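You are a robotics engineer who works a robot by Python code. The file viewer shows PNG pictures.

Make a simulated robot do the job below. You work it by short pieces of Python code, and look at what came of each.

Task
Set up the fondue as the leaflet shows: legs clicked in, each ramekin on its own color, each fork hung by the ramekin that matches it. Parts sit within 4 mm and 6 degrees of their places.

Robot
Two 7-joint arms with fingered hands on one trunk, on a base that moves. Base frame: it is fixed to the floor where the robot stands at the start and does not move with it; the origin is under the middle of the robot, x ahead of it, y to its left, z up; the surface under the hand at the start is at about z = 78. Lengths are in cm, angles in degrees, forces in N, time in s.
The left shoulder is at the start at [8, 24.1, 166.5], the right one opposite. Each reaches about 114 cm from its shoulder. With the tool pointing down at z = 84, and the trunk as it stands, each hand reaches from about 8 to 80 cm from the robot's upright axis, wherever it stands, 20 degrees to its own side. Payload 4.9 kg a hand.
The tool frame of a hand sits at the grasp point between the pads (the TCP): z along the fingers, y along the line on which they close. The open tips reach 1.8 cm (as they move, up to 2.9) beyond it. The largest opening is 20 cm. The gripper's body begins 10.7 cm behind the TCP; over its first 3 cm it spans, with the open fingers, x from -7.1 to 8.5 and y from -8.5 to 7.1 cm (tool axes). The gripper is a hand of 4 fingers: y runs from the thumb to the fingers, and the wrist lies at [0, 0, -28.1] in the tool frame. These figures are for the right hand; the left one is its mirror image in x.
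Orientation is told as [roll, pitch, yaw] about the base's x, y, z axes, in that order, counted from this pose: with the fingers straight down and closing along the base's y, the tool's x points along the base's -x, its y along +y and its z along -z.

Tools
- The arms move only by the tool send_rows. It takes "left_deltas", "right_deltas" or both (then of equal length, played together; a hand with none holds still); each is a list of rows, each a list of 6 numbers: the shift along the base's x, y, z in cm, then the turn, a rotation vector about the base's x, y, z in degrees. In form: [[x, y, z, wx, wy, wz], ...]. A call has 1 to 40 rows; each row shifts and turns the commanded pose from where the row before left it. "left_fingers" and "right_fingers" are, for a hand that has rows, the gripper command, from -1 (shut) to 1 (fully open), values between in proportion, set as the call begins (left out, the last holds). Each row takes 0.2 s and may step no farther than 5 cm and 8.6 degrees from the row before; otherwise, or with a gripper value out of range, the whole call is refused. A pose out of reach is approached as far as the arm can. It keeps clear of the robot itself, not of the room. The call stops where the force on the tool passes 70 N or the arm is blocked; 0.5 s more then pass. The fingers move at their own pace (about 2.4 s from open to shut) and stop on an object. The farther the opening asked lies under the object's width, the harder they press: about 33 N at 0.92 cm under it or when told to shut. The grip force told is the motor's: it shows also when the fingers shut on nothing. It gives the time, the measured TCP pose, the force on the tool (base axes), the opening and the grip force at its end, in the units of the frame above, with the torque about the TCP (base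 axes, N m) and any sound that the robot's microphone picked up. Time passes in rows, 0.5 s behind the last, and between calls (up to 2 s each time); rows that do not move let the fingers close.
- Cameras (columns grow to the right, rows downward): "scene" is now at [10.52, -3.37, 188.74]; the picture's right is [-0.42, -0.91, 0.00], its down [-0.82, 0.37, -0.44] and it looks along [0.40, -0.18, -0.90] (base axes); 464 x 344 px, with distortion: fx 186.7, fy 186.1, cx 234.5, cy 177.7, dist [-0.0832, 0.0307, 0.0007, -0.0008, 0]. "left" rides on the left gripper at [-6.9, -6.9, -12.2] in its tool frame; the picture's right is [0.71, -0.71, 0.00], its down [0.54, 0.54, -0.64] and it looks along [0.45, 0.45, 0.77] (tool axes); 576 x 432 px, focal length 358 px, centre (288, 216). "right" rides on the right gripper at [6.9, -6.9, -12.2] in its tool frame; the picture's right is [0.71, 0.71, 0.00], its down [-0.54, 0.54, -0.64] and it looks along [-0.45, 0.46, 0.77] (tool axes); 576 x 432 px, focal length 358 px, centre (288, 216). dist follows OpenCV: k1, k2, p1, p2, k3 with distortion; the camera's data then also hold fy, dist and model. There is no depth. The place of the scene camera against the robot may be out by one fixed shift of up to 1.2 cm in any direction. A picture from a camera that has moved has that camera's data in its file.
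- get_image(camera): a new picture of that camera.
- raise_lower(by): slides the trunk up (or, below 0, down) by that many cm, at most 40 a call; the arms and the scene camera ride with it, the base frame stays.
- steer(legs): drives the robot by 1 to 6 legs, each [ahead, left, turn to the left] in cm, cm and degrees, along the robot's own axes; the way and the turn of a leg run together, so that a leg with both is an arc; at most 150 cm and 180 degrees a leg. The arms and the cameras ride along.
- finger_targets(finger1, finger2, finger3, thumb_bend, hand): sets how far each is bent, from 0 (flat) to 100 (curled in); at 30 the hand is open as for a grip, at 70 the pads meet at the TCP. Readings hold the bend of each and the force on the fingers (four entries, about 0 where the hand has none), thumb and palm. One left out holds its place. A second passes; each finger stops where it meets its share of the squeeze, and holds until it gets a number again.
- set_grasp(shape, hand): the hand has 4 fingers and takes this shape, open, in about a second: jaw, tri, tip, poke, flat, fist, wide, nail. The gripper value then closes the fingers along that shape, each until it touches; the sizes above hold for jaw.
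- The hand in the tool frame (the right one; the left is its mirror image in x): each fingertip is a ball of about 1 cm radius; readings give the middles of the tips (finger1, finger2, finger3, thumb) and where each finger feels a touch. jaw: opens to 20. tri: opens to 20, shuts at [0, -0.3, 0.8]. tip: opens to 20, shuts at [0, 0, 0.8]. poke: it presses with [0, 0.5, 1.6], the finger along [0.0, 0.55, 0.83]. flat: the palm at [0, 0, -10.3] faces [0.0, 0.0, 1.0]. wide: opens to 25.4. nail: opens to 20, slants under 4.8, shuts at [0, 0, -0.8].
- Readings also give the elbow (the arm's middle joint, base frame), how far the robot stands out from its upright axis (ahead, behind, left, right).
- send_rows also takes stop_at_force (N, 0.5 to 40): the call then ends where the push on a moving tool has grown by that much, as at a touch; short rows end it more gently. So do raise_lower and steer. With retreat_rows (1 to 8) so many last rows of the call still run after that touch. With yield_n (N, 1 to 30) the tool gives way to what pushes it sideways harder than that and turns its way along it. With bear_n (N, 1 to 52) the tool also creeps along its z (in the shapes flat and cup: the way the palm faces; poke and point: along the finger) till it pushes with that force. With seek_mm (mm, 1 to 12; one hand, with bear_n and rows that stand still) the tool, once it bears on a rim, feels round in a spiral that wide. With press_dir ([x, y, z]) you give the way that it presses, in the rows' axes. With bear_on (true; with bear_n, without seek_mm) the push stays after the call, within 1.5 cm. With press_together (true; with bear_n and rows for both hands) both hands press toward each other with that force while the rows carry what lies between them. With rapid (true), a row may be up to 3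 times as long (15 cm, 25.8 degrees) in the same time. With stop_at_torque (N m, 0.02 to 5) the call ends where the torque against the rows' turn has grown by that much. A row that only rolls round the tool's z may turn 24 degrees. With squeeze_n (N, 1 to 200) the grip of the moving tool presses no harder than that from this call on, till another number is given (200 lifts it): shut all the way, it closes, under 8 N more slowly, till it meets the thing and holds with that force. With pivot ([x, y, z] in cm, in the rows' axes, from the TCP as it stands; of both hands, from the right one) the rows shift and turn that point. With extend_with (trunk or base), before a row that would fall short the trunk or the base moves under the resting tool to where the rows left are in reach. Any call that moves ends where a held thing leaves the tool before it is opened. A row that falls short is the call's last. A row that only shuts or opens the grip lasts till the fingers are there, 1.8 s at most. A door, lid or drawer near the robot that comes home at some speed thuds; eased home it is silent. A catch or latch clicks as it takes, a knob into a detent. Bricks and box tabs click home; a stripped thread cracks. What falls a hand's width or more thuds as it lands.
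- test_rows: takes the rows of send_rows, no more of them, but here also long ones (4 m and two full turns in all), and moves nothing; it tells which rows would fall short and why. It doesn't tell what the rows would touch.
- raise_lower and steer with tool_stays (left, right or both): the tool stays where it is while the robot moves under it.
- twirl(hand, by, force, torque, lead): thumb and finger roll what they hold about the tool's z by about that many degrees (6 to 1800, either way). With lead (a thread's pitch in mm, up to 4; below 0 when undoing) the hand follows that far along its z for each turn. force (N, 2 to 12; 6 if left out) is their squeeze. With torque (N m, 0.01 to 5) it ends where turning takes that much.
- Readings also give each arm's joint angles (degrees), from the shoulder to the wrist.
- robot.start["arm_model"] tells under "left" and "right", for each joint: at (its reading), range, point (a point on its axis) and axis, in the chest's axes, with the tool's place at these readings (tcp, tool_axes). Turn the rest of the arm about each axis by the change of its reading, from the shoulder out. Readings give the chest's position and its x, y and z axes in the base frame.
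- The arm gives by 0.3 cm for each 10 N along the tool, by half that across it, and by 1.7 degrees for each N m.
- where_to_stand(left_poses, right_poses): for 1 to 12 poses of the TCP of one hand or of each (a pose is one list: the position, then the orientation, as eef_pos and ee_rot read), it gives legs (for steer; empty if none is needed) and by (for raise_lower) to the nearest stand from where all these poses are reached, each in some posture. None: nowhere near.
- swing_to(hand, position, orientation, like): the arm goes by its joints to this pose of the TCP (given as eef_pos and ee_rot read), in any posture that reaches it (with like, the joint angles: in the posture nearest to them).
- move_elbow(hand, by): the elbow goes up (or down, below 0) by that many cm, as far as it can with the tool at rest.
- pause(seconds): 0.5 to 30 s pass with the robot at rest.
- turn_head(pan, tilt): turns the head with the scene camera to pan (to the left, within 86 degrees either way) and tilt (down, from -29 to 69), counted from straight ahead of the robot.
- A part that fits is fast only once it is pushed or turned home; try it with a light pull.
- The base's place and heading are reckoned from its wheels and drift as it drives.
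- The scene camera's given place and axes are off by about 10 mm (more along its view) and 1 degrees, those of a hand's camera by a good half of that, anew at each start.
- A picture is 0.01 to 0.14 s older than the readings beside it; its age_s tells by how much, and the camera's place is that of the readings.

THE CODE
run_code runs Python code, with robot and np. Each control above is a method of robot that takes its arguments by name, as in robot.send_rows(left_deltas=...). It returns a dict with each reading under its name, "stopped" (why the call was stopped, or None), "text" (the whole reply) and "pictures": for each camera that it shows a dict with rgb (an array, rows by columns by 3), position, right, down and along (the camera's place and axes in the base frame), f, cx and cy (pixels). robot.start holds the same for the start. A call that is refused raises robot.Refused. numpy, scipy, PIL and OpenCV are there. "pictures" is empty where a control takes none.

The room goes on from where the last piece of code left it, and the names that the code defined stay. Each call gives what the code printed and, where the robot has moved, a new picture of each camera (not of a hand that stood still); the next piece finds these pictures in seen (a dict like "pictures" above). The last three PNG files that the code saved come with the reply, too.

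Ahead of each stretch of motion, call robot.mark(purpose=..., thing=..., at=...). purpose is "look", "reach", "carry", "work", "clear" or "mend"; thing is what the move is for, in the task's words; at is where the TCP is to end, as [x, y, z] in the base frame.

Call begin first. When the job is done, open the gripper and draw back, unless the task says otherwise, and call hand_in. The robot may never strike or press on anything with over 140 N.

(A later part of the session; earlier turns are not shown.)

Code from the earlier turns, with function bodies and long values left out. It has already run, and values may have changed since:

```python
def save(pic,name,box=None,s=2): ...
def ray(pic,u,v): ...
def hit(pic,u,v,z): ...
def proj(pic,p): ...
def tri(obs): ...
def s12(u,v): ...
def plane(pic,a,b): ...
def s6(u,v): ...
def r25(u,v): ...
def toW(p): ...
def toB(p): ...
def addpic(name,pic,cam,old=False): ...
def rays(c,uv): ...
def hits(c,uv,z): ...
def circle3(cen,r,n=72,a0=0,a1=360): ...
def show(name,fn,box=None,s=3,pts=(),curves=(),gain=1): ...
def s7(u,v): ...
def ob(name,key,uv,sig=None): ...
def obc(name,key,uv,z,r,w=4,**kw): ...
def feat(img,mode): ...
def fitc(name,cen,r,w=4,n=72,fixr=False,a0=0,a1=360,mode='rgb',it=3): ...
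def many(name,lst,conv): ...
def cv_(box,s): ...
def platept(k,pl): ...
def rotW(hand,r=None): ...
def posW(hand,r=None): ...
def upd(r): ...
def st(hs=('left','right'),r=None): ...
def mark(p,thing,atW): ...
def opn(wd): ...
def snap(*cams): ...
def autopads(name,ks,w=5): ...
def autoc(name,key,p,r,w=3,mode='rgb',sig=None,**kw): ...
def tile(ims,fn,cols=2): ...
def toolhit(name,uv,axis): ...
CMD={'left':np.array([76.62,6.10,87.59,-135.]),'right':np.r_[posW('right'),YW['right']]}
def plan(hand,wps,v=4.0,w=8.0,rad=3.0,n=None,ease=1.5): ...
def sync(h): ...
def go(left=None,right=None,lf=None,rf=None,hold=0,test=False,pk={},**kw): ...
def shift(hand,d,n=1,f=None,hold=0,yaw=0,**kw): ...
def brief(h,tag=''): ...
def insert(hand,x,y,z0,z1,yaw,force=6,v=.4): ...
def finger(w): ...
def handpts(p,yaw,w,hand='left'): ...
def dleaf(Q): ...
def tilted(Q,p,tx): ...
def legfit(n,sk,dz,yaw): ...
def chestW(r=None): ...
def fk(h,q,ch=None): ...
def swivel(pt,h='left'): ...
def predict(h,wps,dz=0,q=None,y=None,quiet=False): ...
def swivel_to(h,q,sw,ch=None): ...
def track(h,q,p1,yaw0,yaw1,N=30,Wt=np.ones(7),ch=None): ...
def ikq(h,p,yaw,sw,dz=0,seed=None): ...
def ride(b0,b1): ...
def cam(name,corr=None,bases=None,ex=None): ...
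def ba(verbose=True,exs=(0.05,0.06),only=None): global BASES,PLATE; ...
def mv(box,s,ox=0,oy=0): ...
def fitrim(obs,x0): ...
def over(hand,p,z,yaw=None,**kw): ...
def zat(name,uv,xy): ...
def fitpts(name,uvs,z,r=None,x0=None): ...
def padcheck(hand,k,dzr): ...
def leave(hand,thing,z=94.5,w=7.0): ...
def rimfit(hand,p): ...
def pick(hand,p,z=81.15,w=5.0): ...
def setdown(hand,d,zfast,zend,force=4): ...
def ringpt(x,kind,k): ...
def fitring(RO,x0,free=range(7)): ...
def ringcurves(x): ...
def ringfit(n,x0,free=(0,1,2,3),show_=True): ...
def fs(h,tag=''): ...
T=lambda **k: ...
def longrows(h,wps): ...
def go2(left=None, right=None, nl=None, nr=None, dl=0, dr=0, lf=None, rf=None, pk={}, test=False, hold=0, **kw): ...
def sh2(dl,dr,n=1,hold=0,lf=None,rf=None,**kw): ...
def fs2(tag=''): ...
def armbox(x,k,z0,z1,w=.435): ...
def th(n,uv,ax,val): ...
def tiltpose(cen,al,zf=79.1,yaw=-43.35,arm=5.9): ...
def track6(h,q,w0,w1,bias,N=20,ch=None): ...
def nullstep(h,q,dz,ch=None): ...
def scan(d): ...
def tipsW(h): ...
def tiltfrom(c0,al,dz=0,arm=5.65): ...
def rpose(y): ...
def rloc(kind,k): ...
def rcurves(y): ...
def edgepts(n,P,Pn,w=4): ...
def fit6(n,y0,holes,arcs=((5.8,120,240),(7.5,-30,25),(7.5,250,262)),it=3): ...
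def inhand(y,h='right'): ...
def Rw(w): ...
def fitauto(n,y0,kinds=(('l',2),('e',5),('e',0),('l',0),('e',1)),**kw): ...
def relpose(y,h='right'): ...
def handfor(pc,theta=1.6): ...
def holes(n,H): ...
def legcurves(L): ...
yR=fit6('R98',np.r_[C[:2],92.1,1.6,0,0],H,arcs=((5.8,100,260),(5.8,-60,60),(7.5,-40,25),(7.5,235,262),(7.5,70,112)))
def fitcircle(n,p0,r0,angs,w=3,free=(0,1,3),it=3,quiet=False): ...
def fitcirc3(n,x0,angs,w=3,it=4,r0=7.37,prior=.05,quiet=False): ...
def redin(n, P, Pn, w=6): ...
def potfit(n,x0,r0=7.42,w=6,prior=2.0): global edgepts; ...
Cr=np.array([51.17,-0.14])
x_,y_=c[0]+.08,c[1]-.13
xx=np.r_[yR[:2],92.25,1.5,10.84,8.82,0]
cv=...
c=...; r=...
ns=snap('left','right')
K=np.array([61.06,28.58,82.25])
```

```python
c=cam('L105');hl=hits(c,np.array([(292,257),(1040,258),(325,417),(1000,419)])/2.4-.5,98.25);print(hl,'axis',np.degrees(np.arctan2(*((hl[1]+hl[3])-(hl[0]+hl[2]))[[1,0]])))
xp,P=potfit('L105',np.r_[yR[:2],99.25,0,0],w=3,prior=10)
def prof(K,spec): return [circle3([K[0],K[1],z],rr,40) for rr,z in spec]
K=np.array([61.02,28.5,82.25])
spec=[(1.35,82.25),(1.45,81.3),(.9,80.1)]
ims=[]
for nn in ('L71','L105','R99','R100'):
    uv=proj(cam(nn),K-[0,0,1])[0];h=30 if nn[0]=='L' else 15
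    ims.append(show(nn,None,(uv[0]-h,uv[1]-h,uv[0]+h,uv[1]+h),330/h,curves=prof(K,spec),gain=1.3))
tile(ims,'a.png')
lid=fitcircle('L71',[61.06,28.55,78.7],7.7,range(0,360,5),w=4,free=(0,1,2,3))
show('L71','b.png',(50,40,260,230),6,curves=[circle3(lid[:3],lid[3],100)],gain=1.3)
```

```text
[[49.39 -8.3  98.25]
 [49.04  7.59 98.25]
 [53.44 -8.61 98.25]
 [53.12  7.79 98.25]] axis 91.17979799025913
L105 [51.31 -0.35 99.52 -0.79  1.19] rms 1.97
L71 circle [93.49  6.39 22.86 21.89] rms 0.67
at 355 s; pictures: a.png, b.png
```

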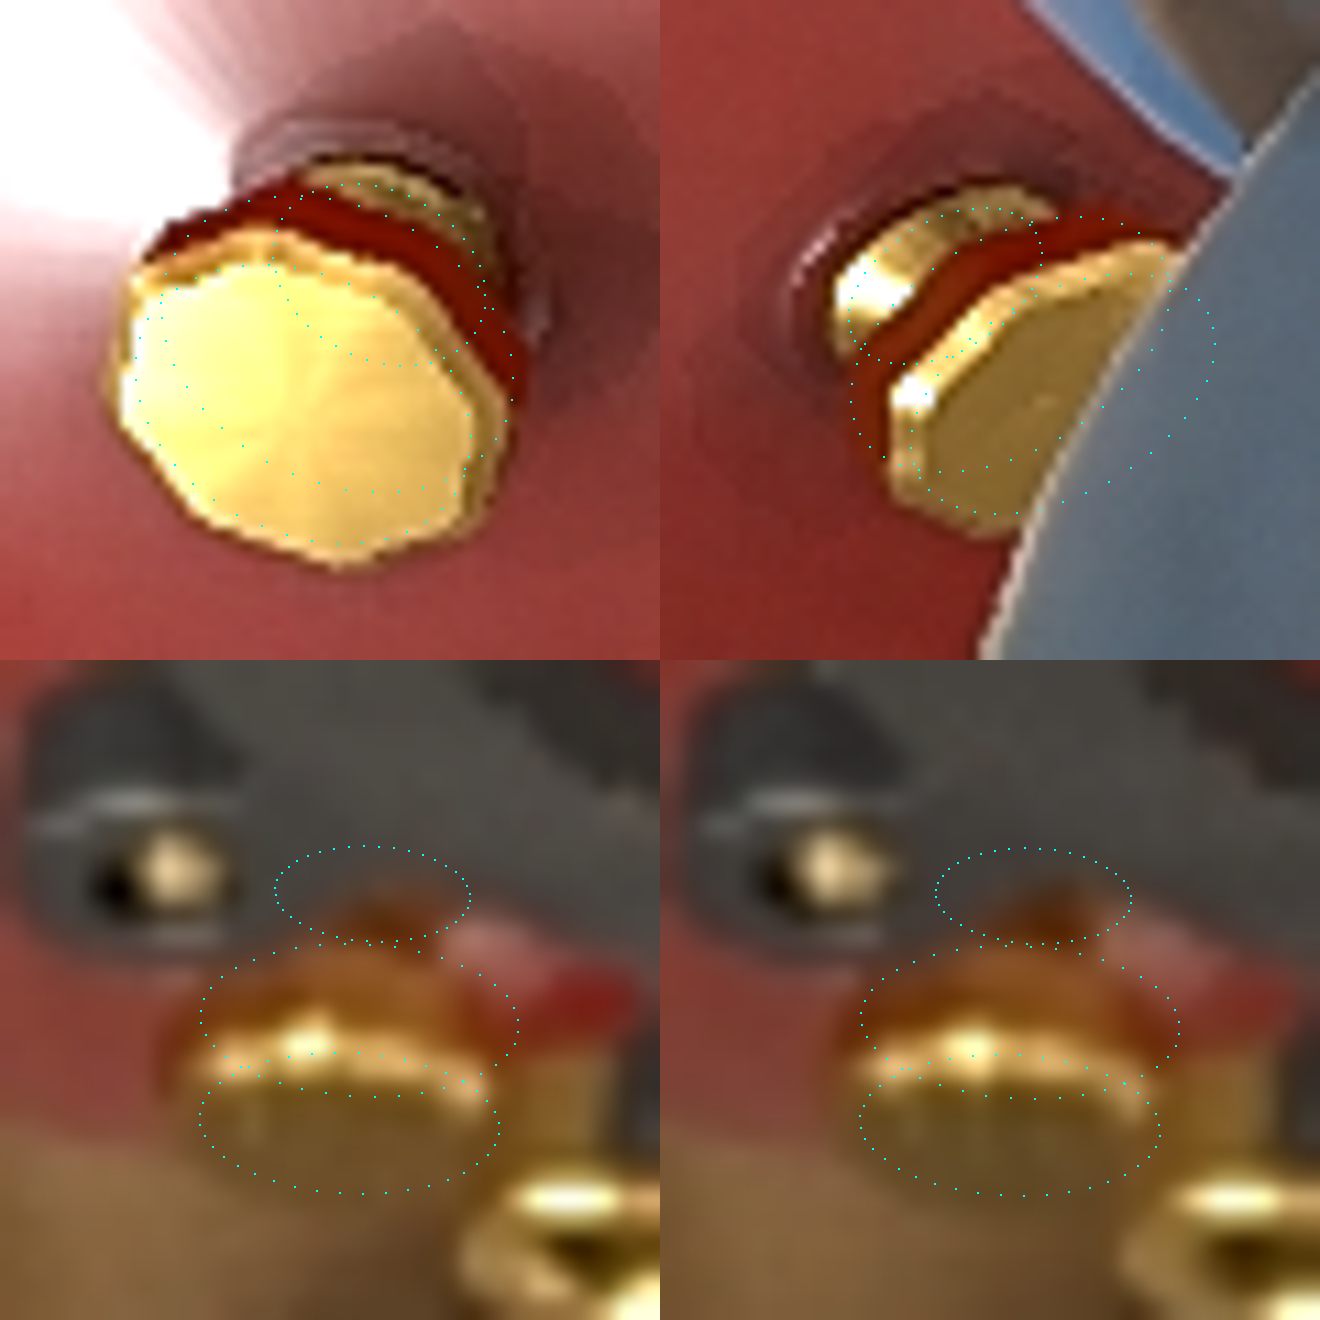

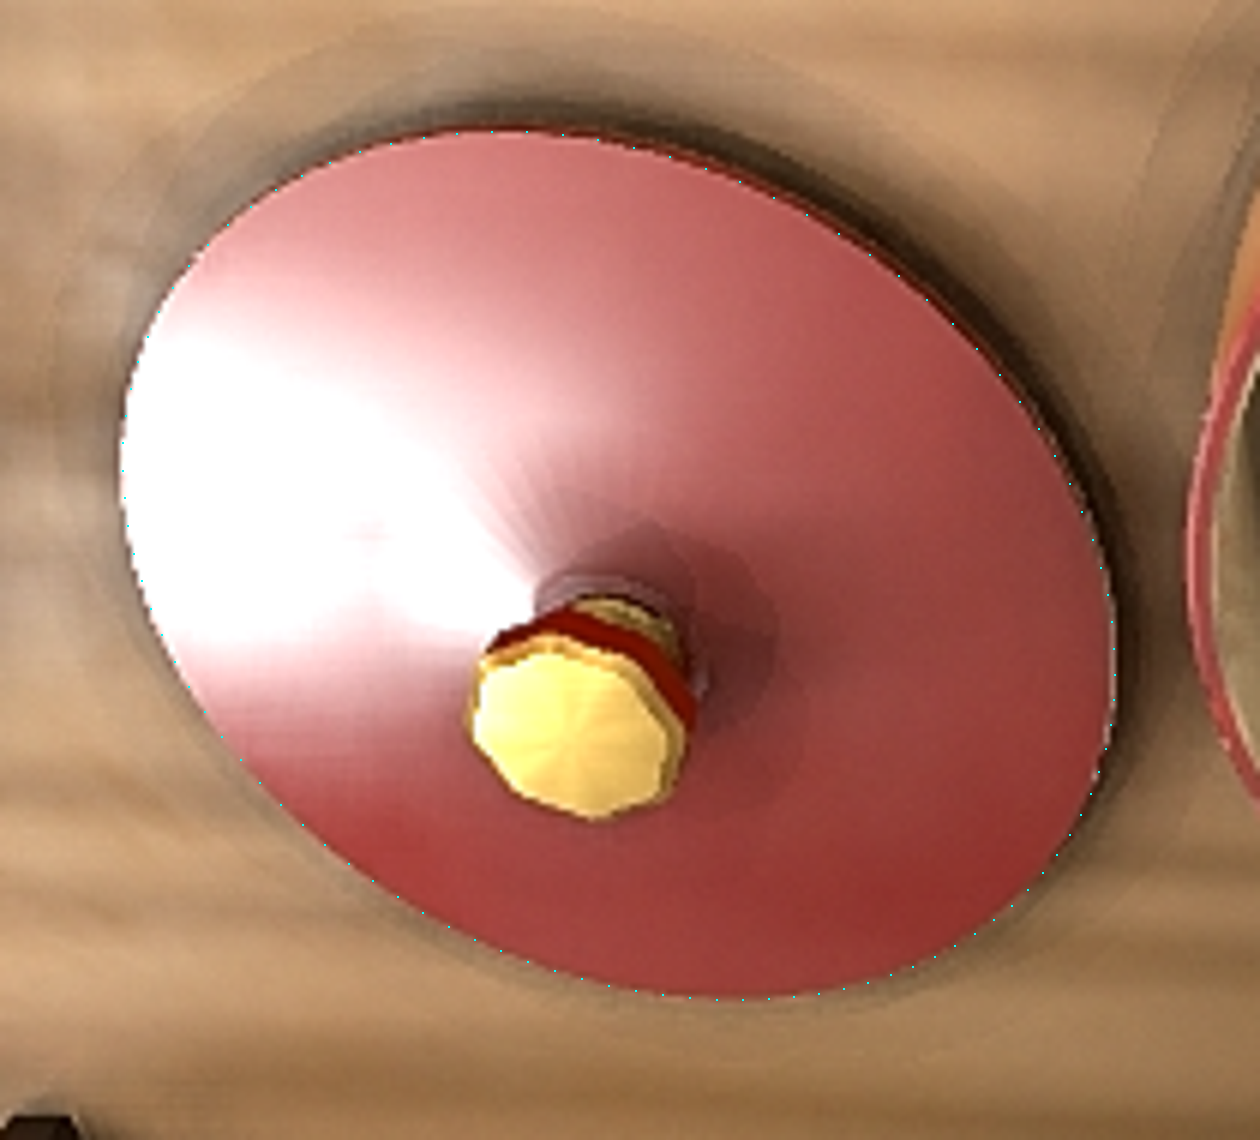

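```python
uv=proj(cam('L71'),K-[0,0,1])[0];o_=np.array([int(uv[0]-30),int(uv[1]-30)])
vs=hits(cam('L71'),np.array([(260,240),(412,278),(500,405),(472,522),(345,567),(198,517),(110,400),(138,272)])/11+o_-.5,82.2);kc=vs.mean(0);print(kc,np.hypot(*(vs-kc)[:,:2].T))
an=np.degrees(np.arctan2(*(vs-kc)[:,[1,0]].T));print(an,np.degrees(np.angle(np.exp(8j*np.radians(an)).mean()))/8)
lid=fitcircle('L71',[61.06,28.55,78.7],7.7,range(0,360,5),w=4,free=(0,1,2))
ph=np.degrees(np.angle(np.exp(8j*np.radians(an)).mean()))/8
yk=(ph+22.5+135+22.5)%45-22.5-135;print('yaw on flats',yk)
Lp=[(53,8,104,-133),(59.5,26,99,yk),(61.05,28.55,86,yk)]
go(left=Lp,test=True);q=predict('left',Lp)
```

```text
[61.  28.5 82.2] [1.53 1.67 1.62 1.62 1.64 1.65 1.62 1.61]
[-178.57  137.76   91.98   46.1    -0.24  -44.2   -88.26 -137.3 ] 0.9190410852781101
L71 circle [60.76 28.71 79.52  7.7 ] rms 0.67
yaw on flats -156.5809589147219
12 every row is in reach
[  53    8  104 -133] elbow [ 29.48  40.08 144.86] maxY 40.1 sw 96 q [  62.   82. -113.  118.   72.  -74.   17.]
[  59.5    26.     99.   -156.58] elbow [ 25.61  42.45 145.43] maxY 42.4 sw 104 q [  68.   83. -116.   96.   79.  -65.  -34.]
[  61.05   28.55   86.   -156.58] elbow [ 27.59  38.82 137.16] maxY 42.3 sw 104 q [  63.   73. -120.   78.   77.  -58.  -43.]
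at 355 s; pictures: scene
```

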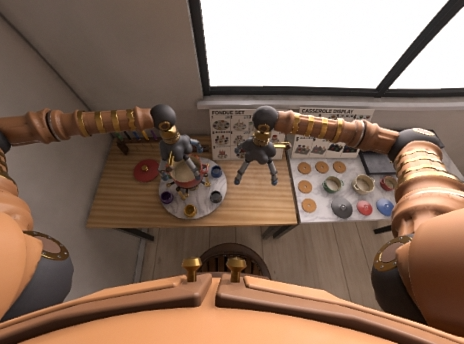

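```python
yk=-111.6
mark('reach','lid',[61.0,28.5,82.25])
Lp=[(54,10,104,-128),(60.6,27.5,101,yk),(61.0,28.45,85.2,yk)]
r=go(left=Lp,lf=opn(4.8),pk=dict(rad=6));brief('left');print([l for l in r['text'].split('\n') if 'reach' in l])
n=snap('left')[0]
K=np.array([61.0,28.5,82.25]);show(n,'a.png',None,2.4,curves=prof(K,[(1.55,82.2),(1.55,81.3),(7.8,79.0)]),gain=1.2,pts=[np.r_[posW('left')[:2],82.25]])
```

```text
t 357.9 [61.13 28.72 85.05] F [ 0.03 -0.85 -0.3 ] w 4.84 elbowY 38.0  []
[]
pics ['L106']
at 358 s; pictures: scene, left, a.png
```

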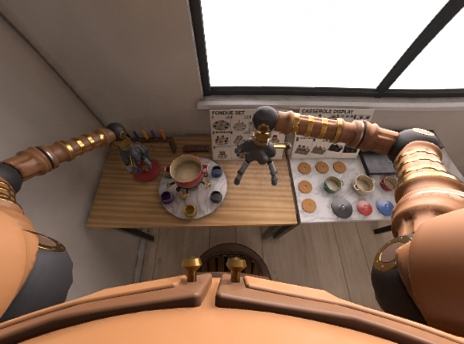

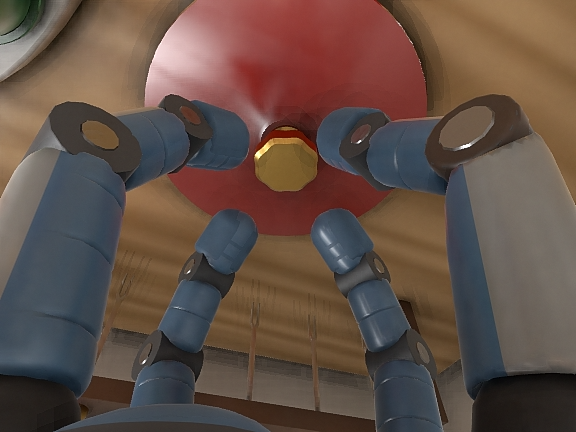

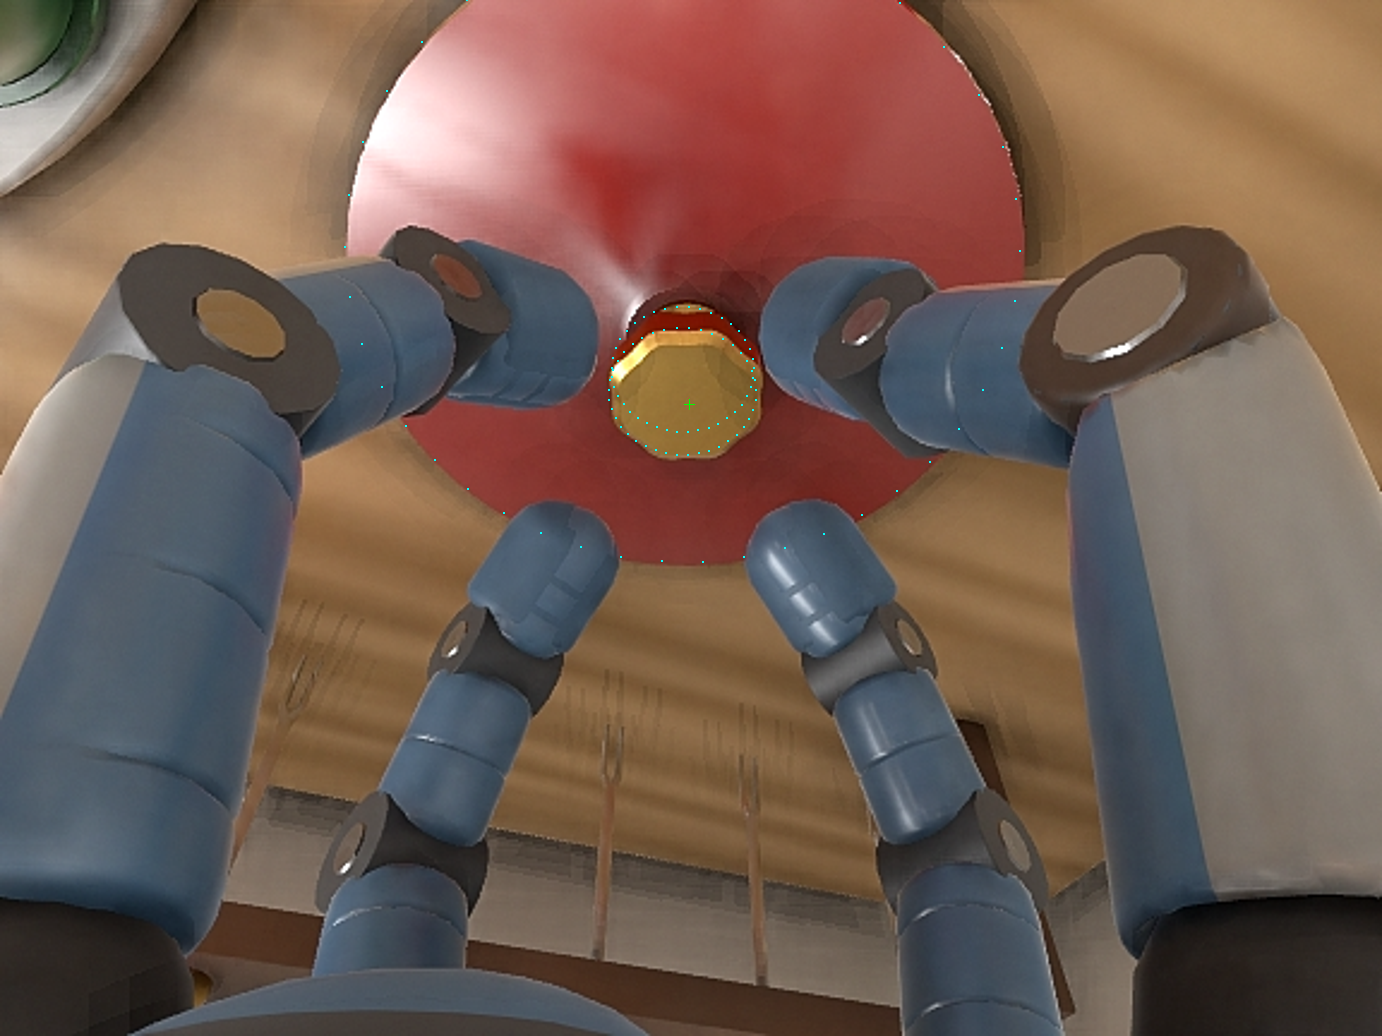

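```python
c=CMD['left'].copy()
r=go(left=[(c[0]-.08,c[1]-.15,82.35,yk)],pk=dict(v=1.5));fs('left','down')
r=shift('left',[0,0,0],1,f=opn(1.8),hold=3,squeeze_n=14);fs('left','grip');print(r.get('left_touch'))
ff=np.array(r['left_finger forces'])[[0,1,2,4]]
if ff.min()>4:
    mark('carry','lid',[Cr[0],Cr[1],103])
    r=shift('left',[0,0,1.8],3,hold=2);fs('left','lift');print(r.get('left_touch'))
n=snap('left')[0];show(n,'a.png',None,2.4,gain=1.2)
```

```text
down pos [60.86 28.32 82.27] F [-0.19 -0.5  -0.2 ] T [ 0.   -0.01  0.  ] w 4.84 gf 0.1 ff [0.1, 0.0, 0.0, 0.0, 0.1, 0.0] tips [[-3.39, -0.03, 0.78], [-0.02, 3.41, 0.82], [3.3, 0.02, 0.79], [0.06, -3.4, 0.75]] None None
grip pos [60.86 28.4  82.3 ] F [0.1  1.23 0.31] T [ 0.08 -0.    0.  ] w 2.54 gf 11.7 ff [9.2, 13.6, 14.0, 0.0, 14.6, 0.0] tips [[-2.0, 0.02, 0.67], [0.04, 2.28, 0.76], [2.64, 0.0, 0.76], [-0.01, -2.1, 0.87]] None None
[[-1.23, 0.14, 0.66], [0.12, 1.73, 0.81], [1.97, 0.15, 0.79], [0.07, -1.53, 0.75]]
lift pos [60.79 28.4  84.02] F [ 0.06  0.12 -7.98] T [-0.02  0.03  0.02] w 2.5 gf 14.3 ff [9.0, 12.9, 12.9, 0.0, 13.0, 0.1] tips [[-2.0, 0.02, 0.67], [0.04, 2.28, 0.76], [2.61, -0.01, 0.98], [-0.01, -2.1, 0.87]] None None
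[[-1.21, 0.14, 0.7], [0.09, 1.73, 0.85], [1.85, 0.09, 0.8], [0.11, -1.48, 0.79]]
pics ['L107']
at 363 s; pictures: scene, left, a.png
```

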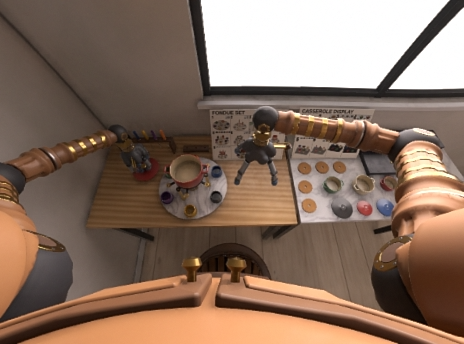

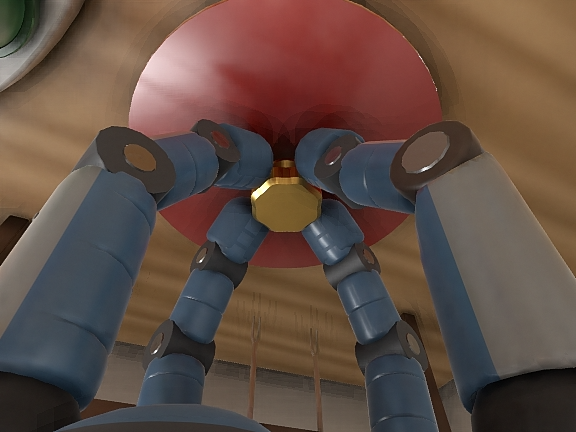

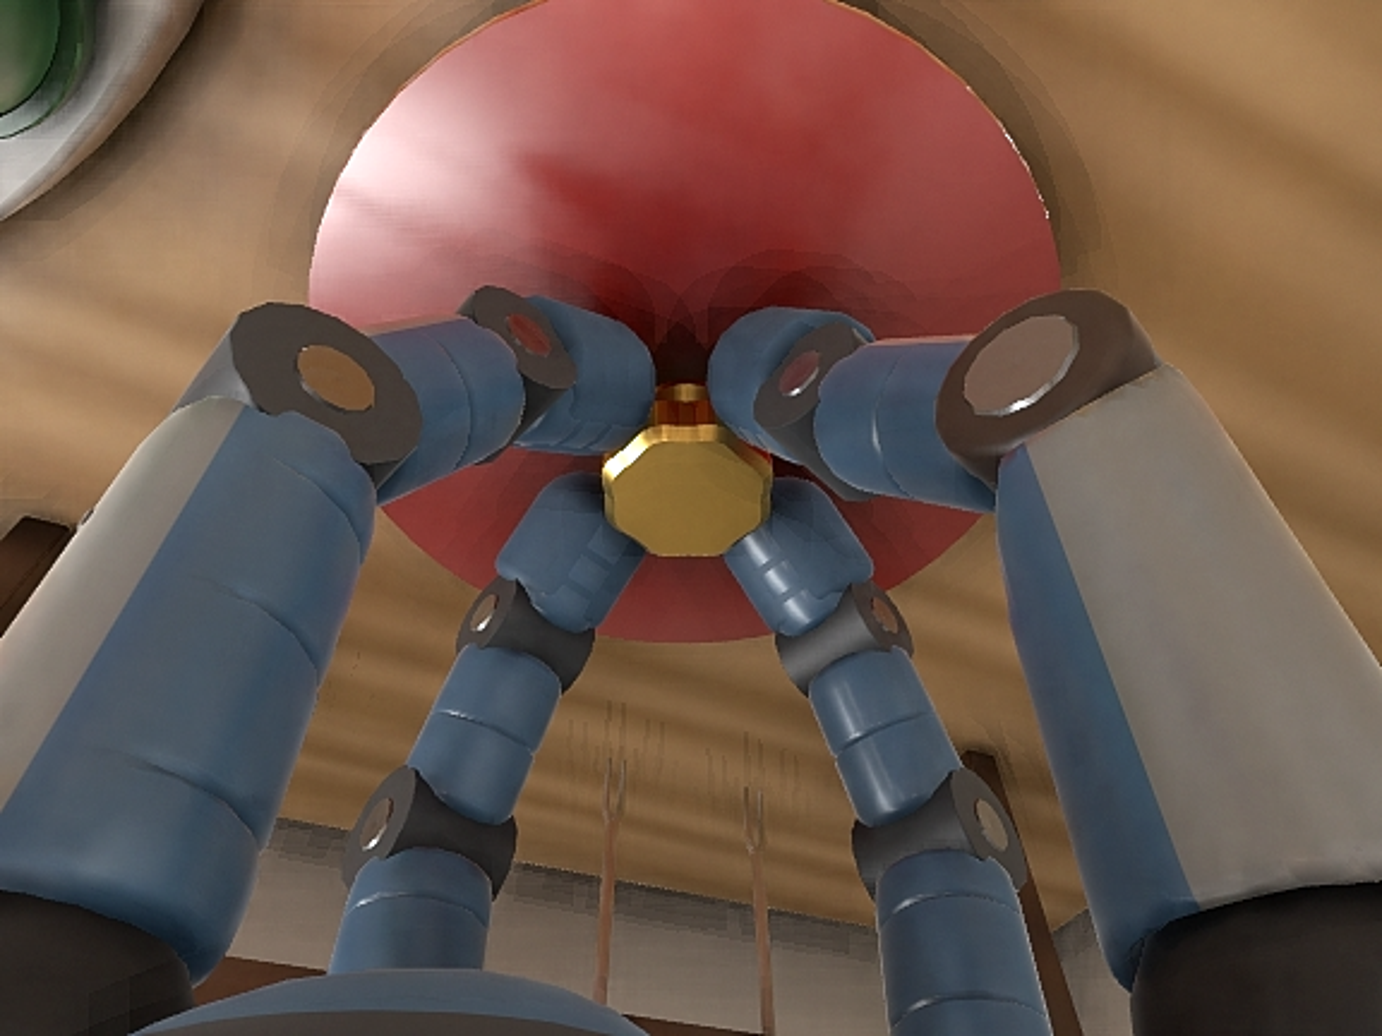

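```python
l0=fitcirc3('L106',[61.05,28.55,79.0,0,0],list(range(130,275,4))+list(range(10,38,3)),r0=7.8,prior=10)[0]
AN=list(range(128,280,4))+list(range(12,36,3))
l1,P=fitcirc3('L107',[61.0,28.55,80.7,0,0],AN,r0=7.8,prior=.3,w=4);print('in hand',l1[:3]-posW('left'))
print('knob',hits(cam('L107'),[np.array((687,495))/2.4-.5],posW('left')[2]-.05)-posW('left'))
oh=l1[:2]-posW('left')[:2];Cp=np.array([51.25,-.15])
tx,ty=Cp-oh+(CMD['left'][:2]-posW('left')[:2])*0
Lp=[(60,27,100,yk),(57.5,19,106.5,yk),(52.5,3,106.5,yk),(tx,ty,105.0,yk)]
go(left=Lp,test=True,pk=dict(v=3.3,rad=5,ease=2));q=predict('left',Lp)
show('L107','a.png',None,2.4,curves=[P],gain=1.2)
```

```text
L106 [61.15 28.63 79.3  -0.03  2.14] rms 3.63
L107 [61.   28.43 80.85 -0.57  0.9 ] rms 1.91
in hand [ 0.21  0.03 -3.17]
knob [[ 0.2   0.02 -0.05]]
16 every row is in reach
[  60.    27.   100.  -111.6] elbow [ 24.46  42.96 143.28] maxY 43.0 sw 98 q [  69.   80. -111.   95.   77.  -70.    9.]
[  57.5   19.   106.5 -111.6] elbow [ 25.46  43.09 146.47] maxY 43.2 sw 97 q [  68.   84. -108.  108.   78.  -75.   21.]
[  52.5    3.   106.5 -111.6] elbow [ 32.27  38.31 144.01] maxY 42.9 sw 92 q [  58.   81. -109.  120.   72.  -79.   44.]
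[  51.04   -0.18  105.   -111.6 ] elbow [ 33.76  36.67 142.42] maxY 38.2 sw 91 q [  55.   79. -110.  121.   70.  -79.   49.]
at 363 s; pictures: scene, a.png
```

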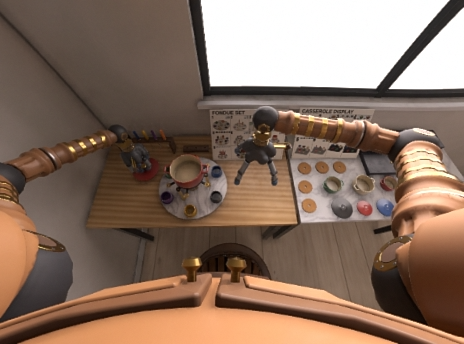

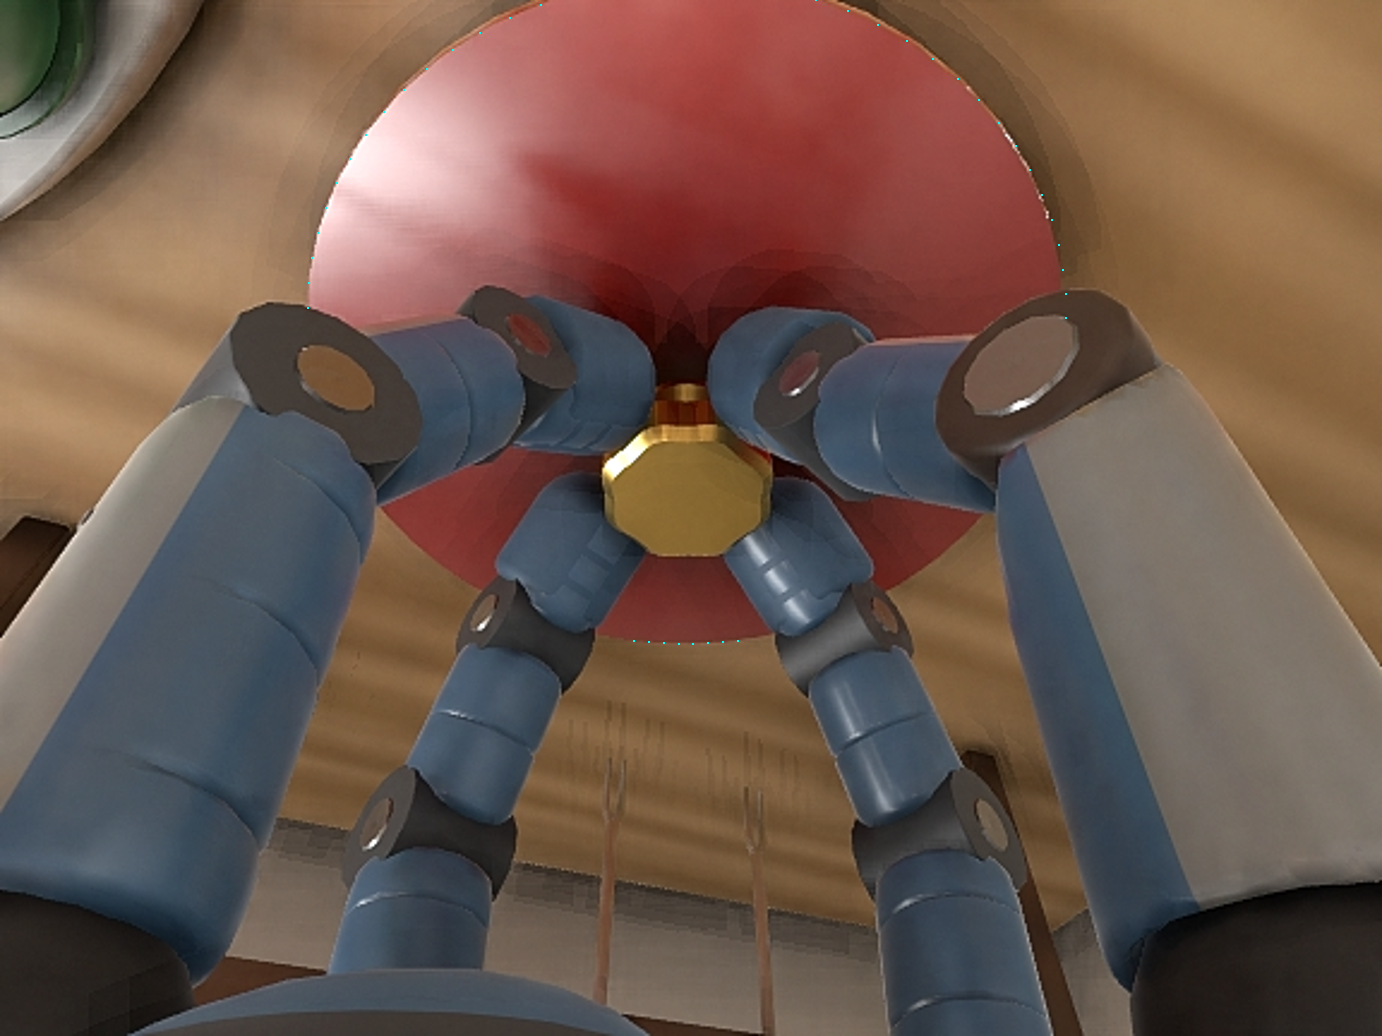

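```python
r=go(left=Lp,pk=dict(v=3.3,rad=5,ease=2),hold=1);fs('left')
ns=snap('left','right')
l2,P=fitcirc3(ns[0],np.r_[posW('left')+[.21,.03,-3.2],0,0],AN,r0=7.8,prior=3,w=3);print('in hand',l2[:3]-posW('left'))
xx=np.r_[yR[:2],92.25,1.5,10.84,8.82,0]
cv=[circle3(ringpt(xx,'e',k),.55,30) for k in range(6)]
show(ns[0],'a.png',None,2.4,curves=[P,circle3(np.r_[Cp,99.25],7.7,150)]+cv,gain=1.1);show(ns[1],'b.png',(180,290,400,432),6,curves=[circle3(np.r_[Cp,99.1],7.7,150),circle3(l2[:3]-[0,0,.15],7.8,150)])
```

```text
pos [ 51.21  -0.07 105.1 ] F [-0.42 -0.01 -7.3 ] T [-0.05  0.02 -0.02] w 2.5 gf 13.9 ff [7.9, 14.4, 14.0, 0.0, 12.8, 0.0] tips [[-2.0, 0.02, 0.67], [0.04, 2.28, 0.76], [2.62, 0.06, 0.79], [-0.01, -2.1, 0.87]] None None
pics ['L108', 'R108']
L108 [ 51.42   0.06 101.89  -0.07   0.45] rms 1.58
in hand [ 0.22  0.13 -3.21]
at 366 s; pictures: scene, left, a.png, b.png
```

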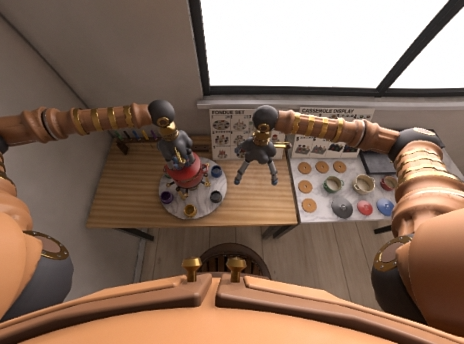

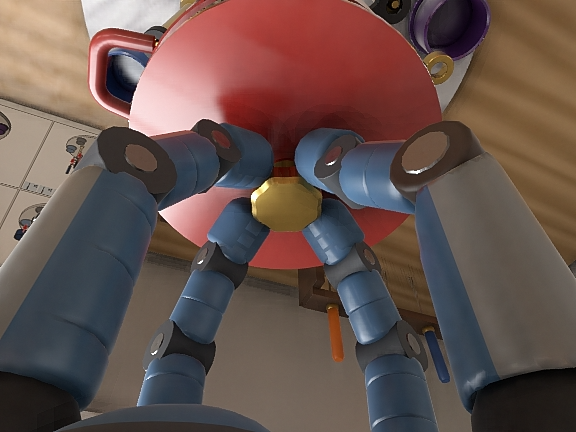

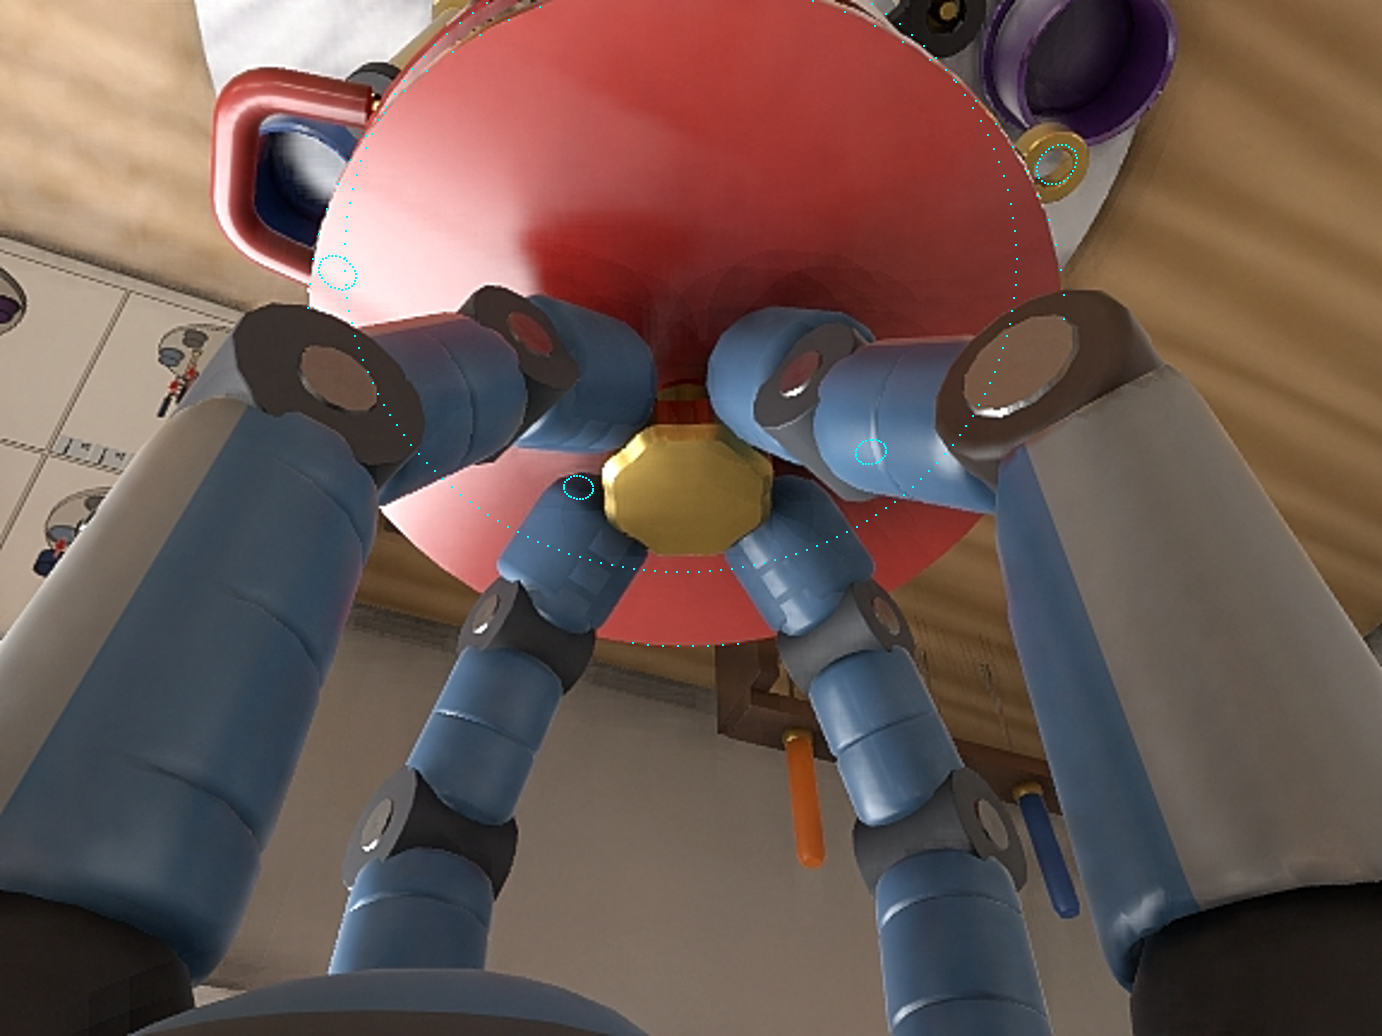

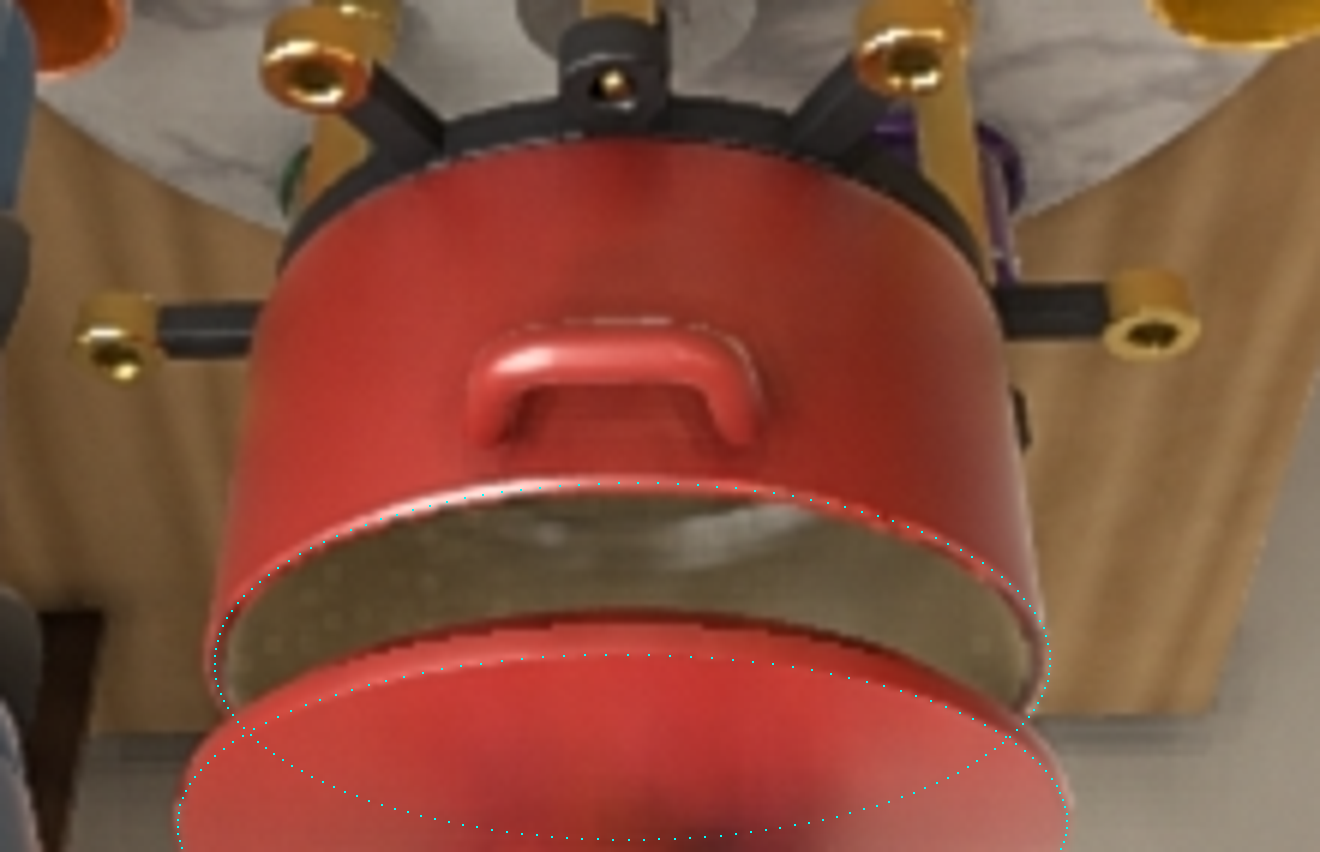

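```python
c=CMD['left'].copy();x_,y_=c[0]-.17,c[1]-.22
r=go(left=[(x_,y_,103.9,c[3])],pk=dict(v=.8));fs('left')
r=insert('left',x_,y_,103.7,102.0,c[3],force=7,v=.3)
r=upd(robot.pause(seconds=.5));fs('left')
ns=snap('left','right')
l2,P=fitcirc3(ns[0],np.r_[posW('left')+[.21,.03,-3.2],0,0],AN,r0=7.8,prior=3,w=3);print('in hand',l2[:3]-posW('left'))
show(ns[0],'a.png',None,2.4,curves=cv,gain=1.1);show(ns[1],'b.png',(180,290,400,432),6)
```

```text
pos [ 50.84  -0.4  103.89] F [-0.56 -0.16 -8.7 ] T [-0.01 -0.    0.  ] w 2.56 gf 14.4 ff [7.5, 14.7, 13.8, 0.1, 13.3, 0.0] tips [[-2.0, 0.02, 0.67], [-0.04, 2.39, 0.8], [2.51, -0.03, 0.83], [-0.01, -2.1, 0.87]] None None
insert t 369.1 [ 50.96  -0.42 102.97] F [ 0.28  0.15 -5.6 ] w 2.48 elbowY 36.1 stopped in row 6 (left hand): the force on the tool changed by as much []
 pos [ 50.96  -0.42 102.98] F [ 0.43  0.32 -5.57] T [0.01 0.04 0.  ] w 2.46 gf 14.3 ff [6.8, 15.7, 14.3, 0.0, 13.4, 0.0] tips [[-2.06, 0.06, 0.64], [-0.04, 2.39, 0.8], [2.51, -0.03, 0.83], [-0.01, -2.1, 0.87]] None None
pics ['L109', 'R109']
L109 [51.13 -0.32 99.83 -0.04 -0.02] rms 1.53
in hand [ 0.17  0.1  -3.15]
at 370 s; pictures: scene, left, a.png, b.png
```

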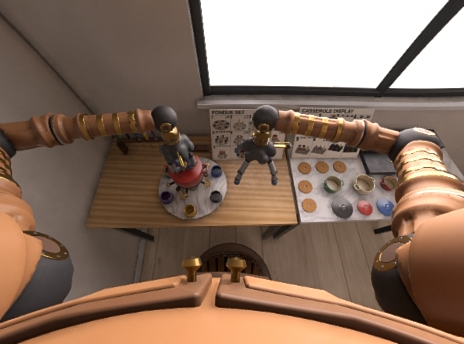

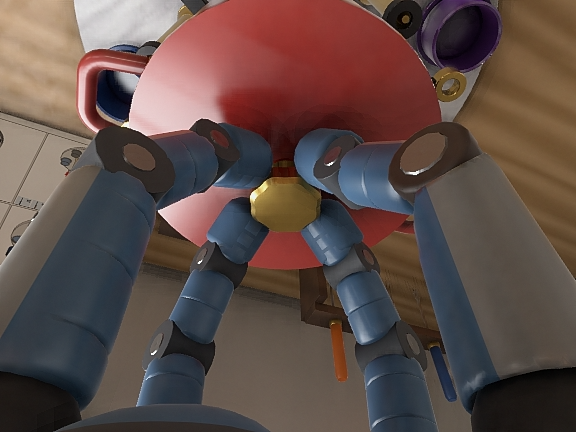

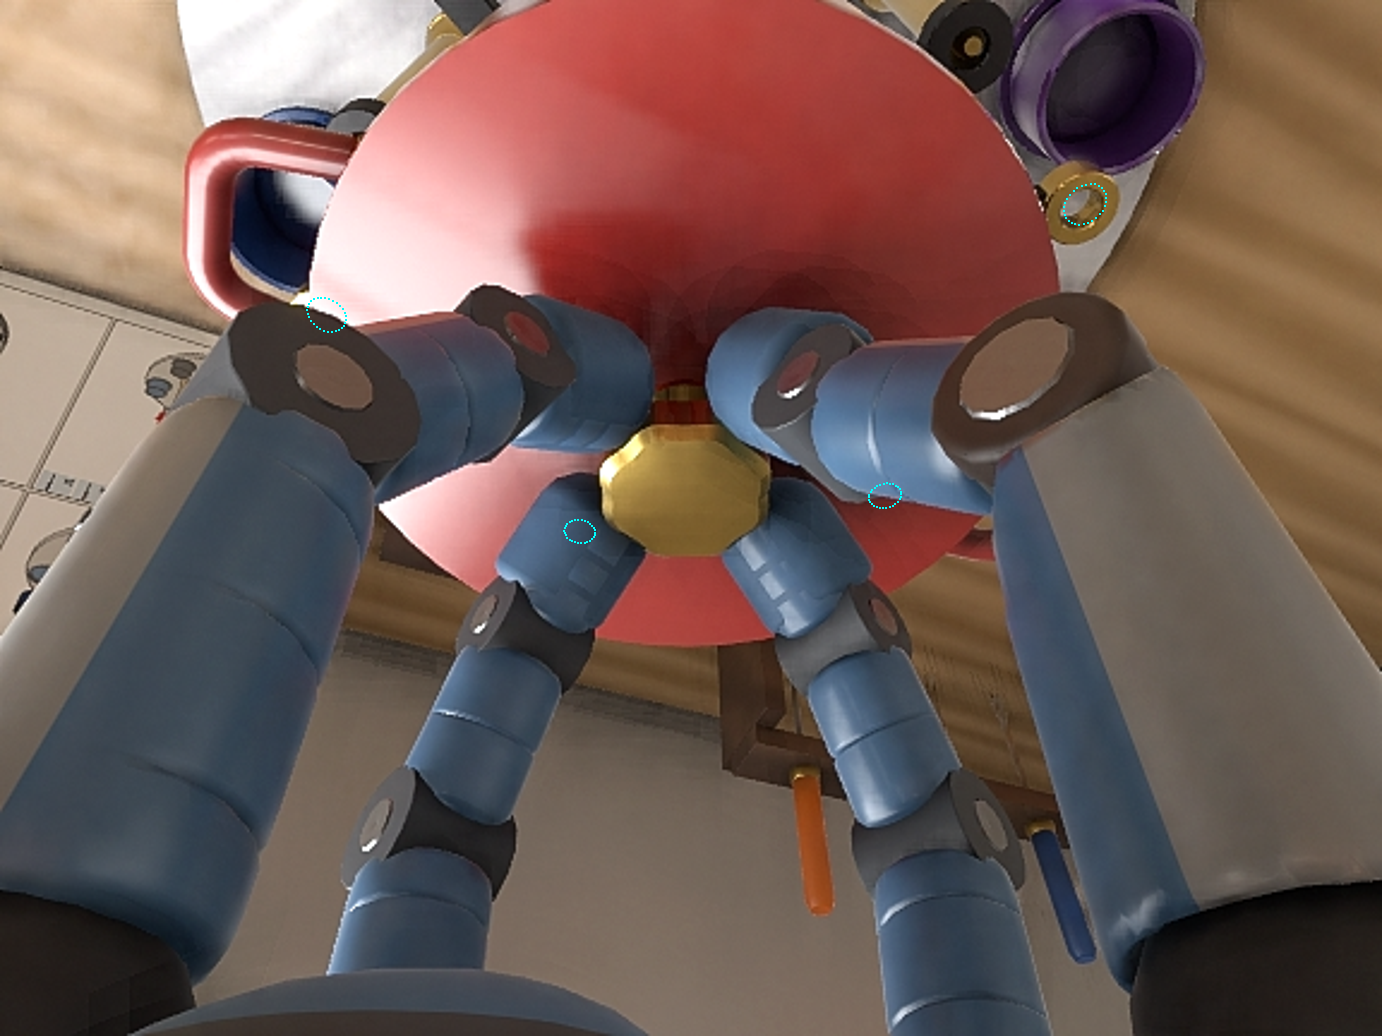

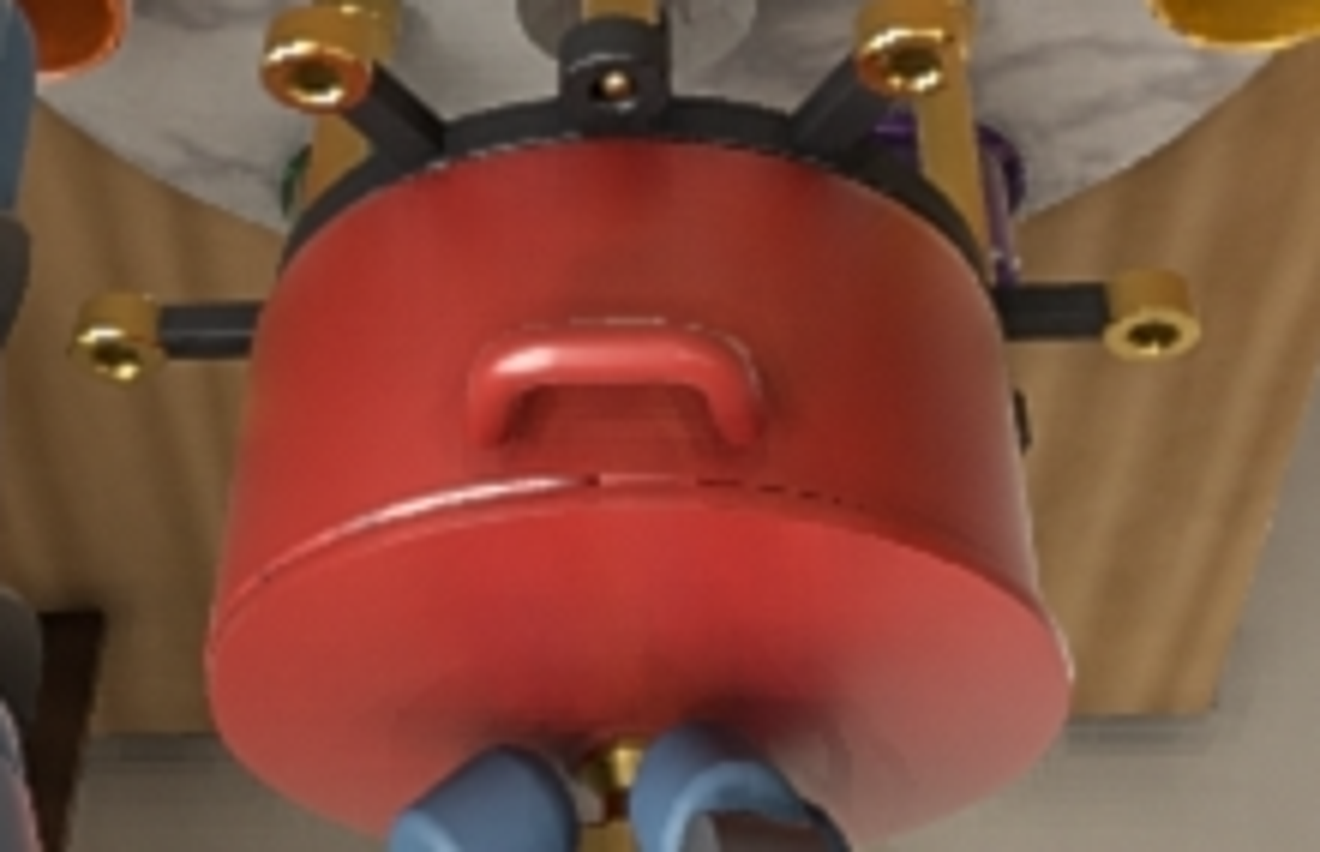

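```python
r=shift('left',[.23,.08,.05],1,hold=1)
r=shift('left',[0,0,-.27],1,hold=2);fs('left')
ns=snap('left','right')
l2,P=fitcirc3(ns[0],np.r_[posW('left')+[.21,.03,-3.2],0,0],AN,r0=7.8,prior=3,w=3)
show(ns[0],'a.png',None,2.4,curves=cv,gain=1.1);show(ns[1],'b.png',(180,290,400,432),6)
```

```text
pos [ 50.98  -0.31 102.9 ] F [ 1.55 -0.49 -1.45] T [-0.02  0.01 -0.03] w 2.45 gf 14.2 ff [6.6, 17.1, 13.9, 0.0, 13.2, 0.0] tips [[-2.11, 0.03, 0.75], [-0.04, 2.39, 0.8], [2.48, 0.12, 0.79], [-0.01, -2.1, 0.87]] None None
pics ['L110', 'R110']
L110 [51.38 -0.2  99.8  -0.01  0.13] rms 1.53
at 372 s; pictures: scene, a.png, b.png
```

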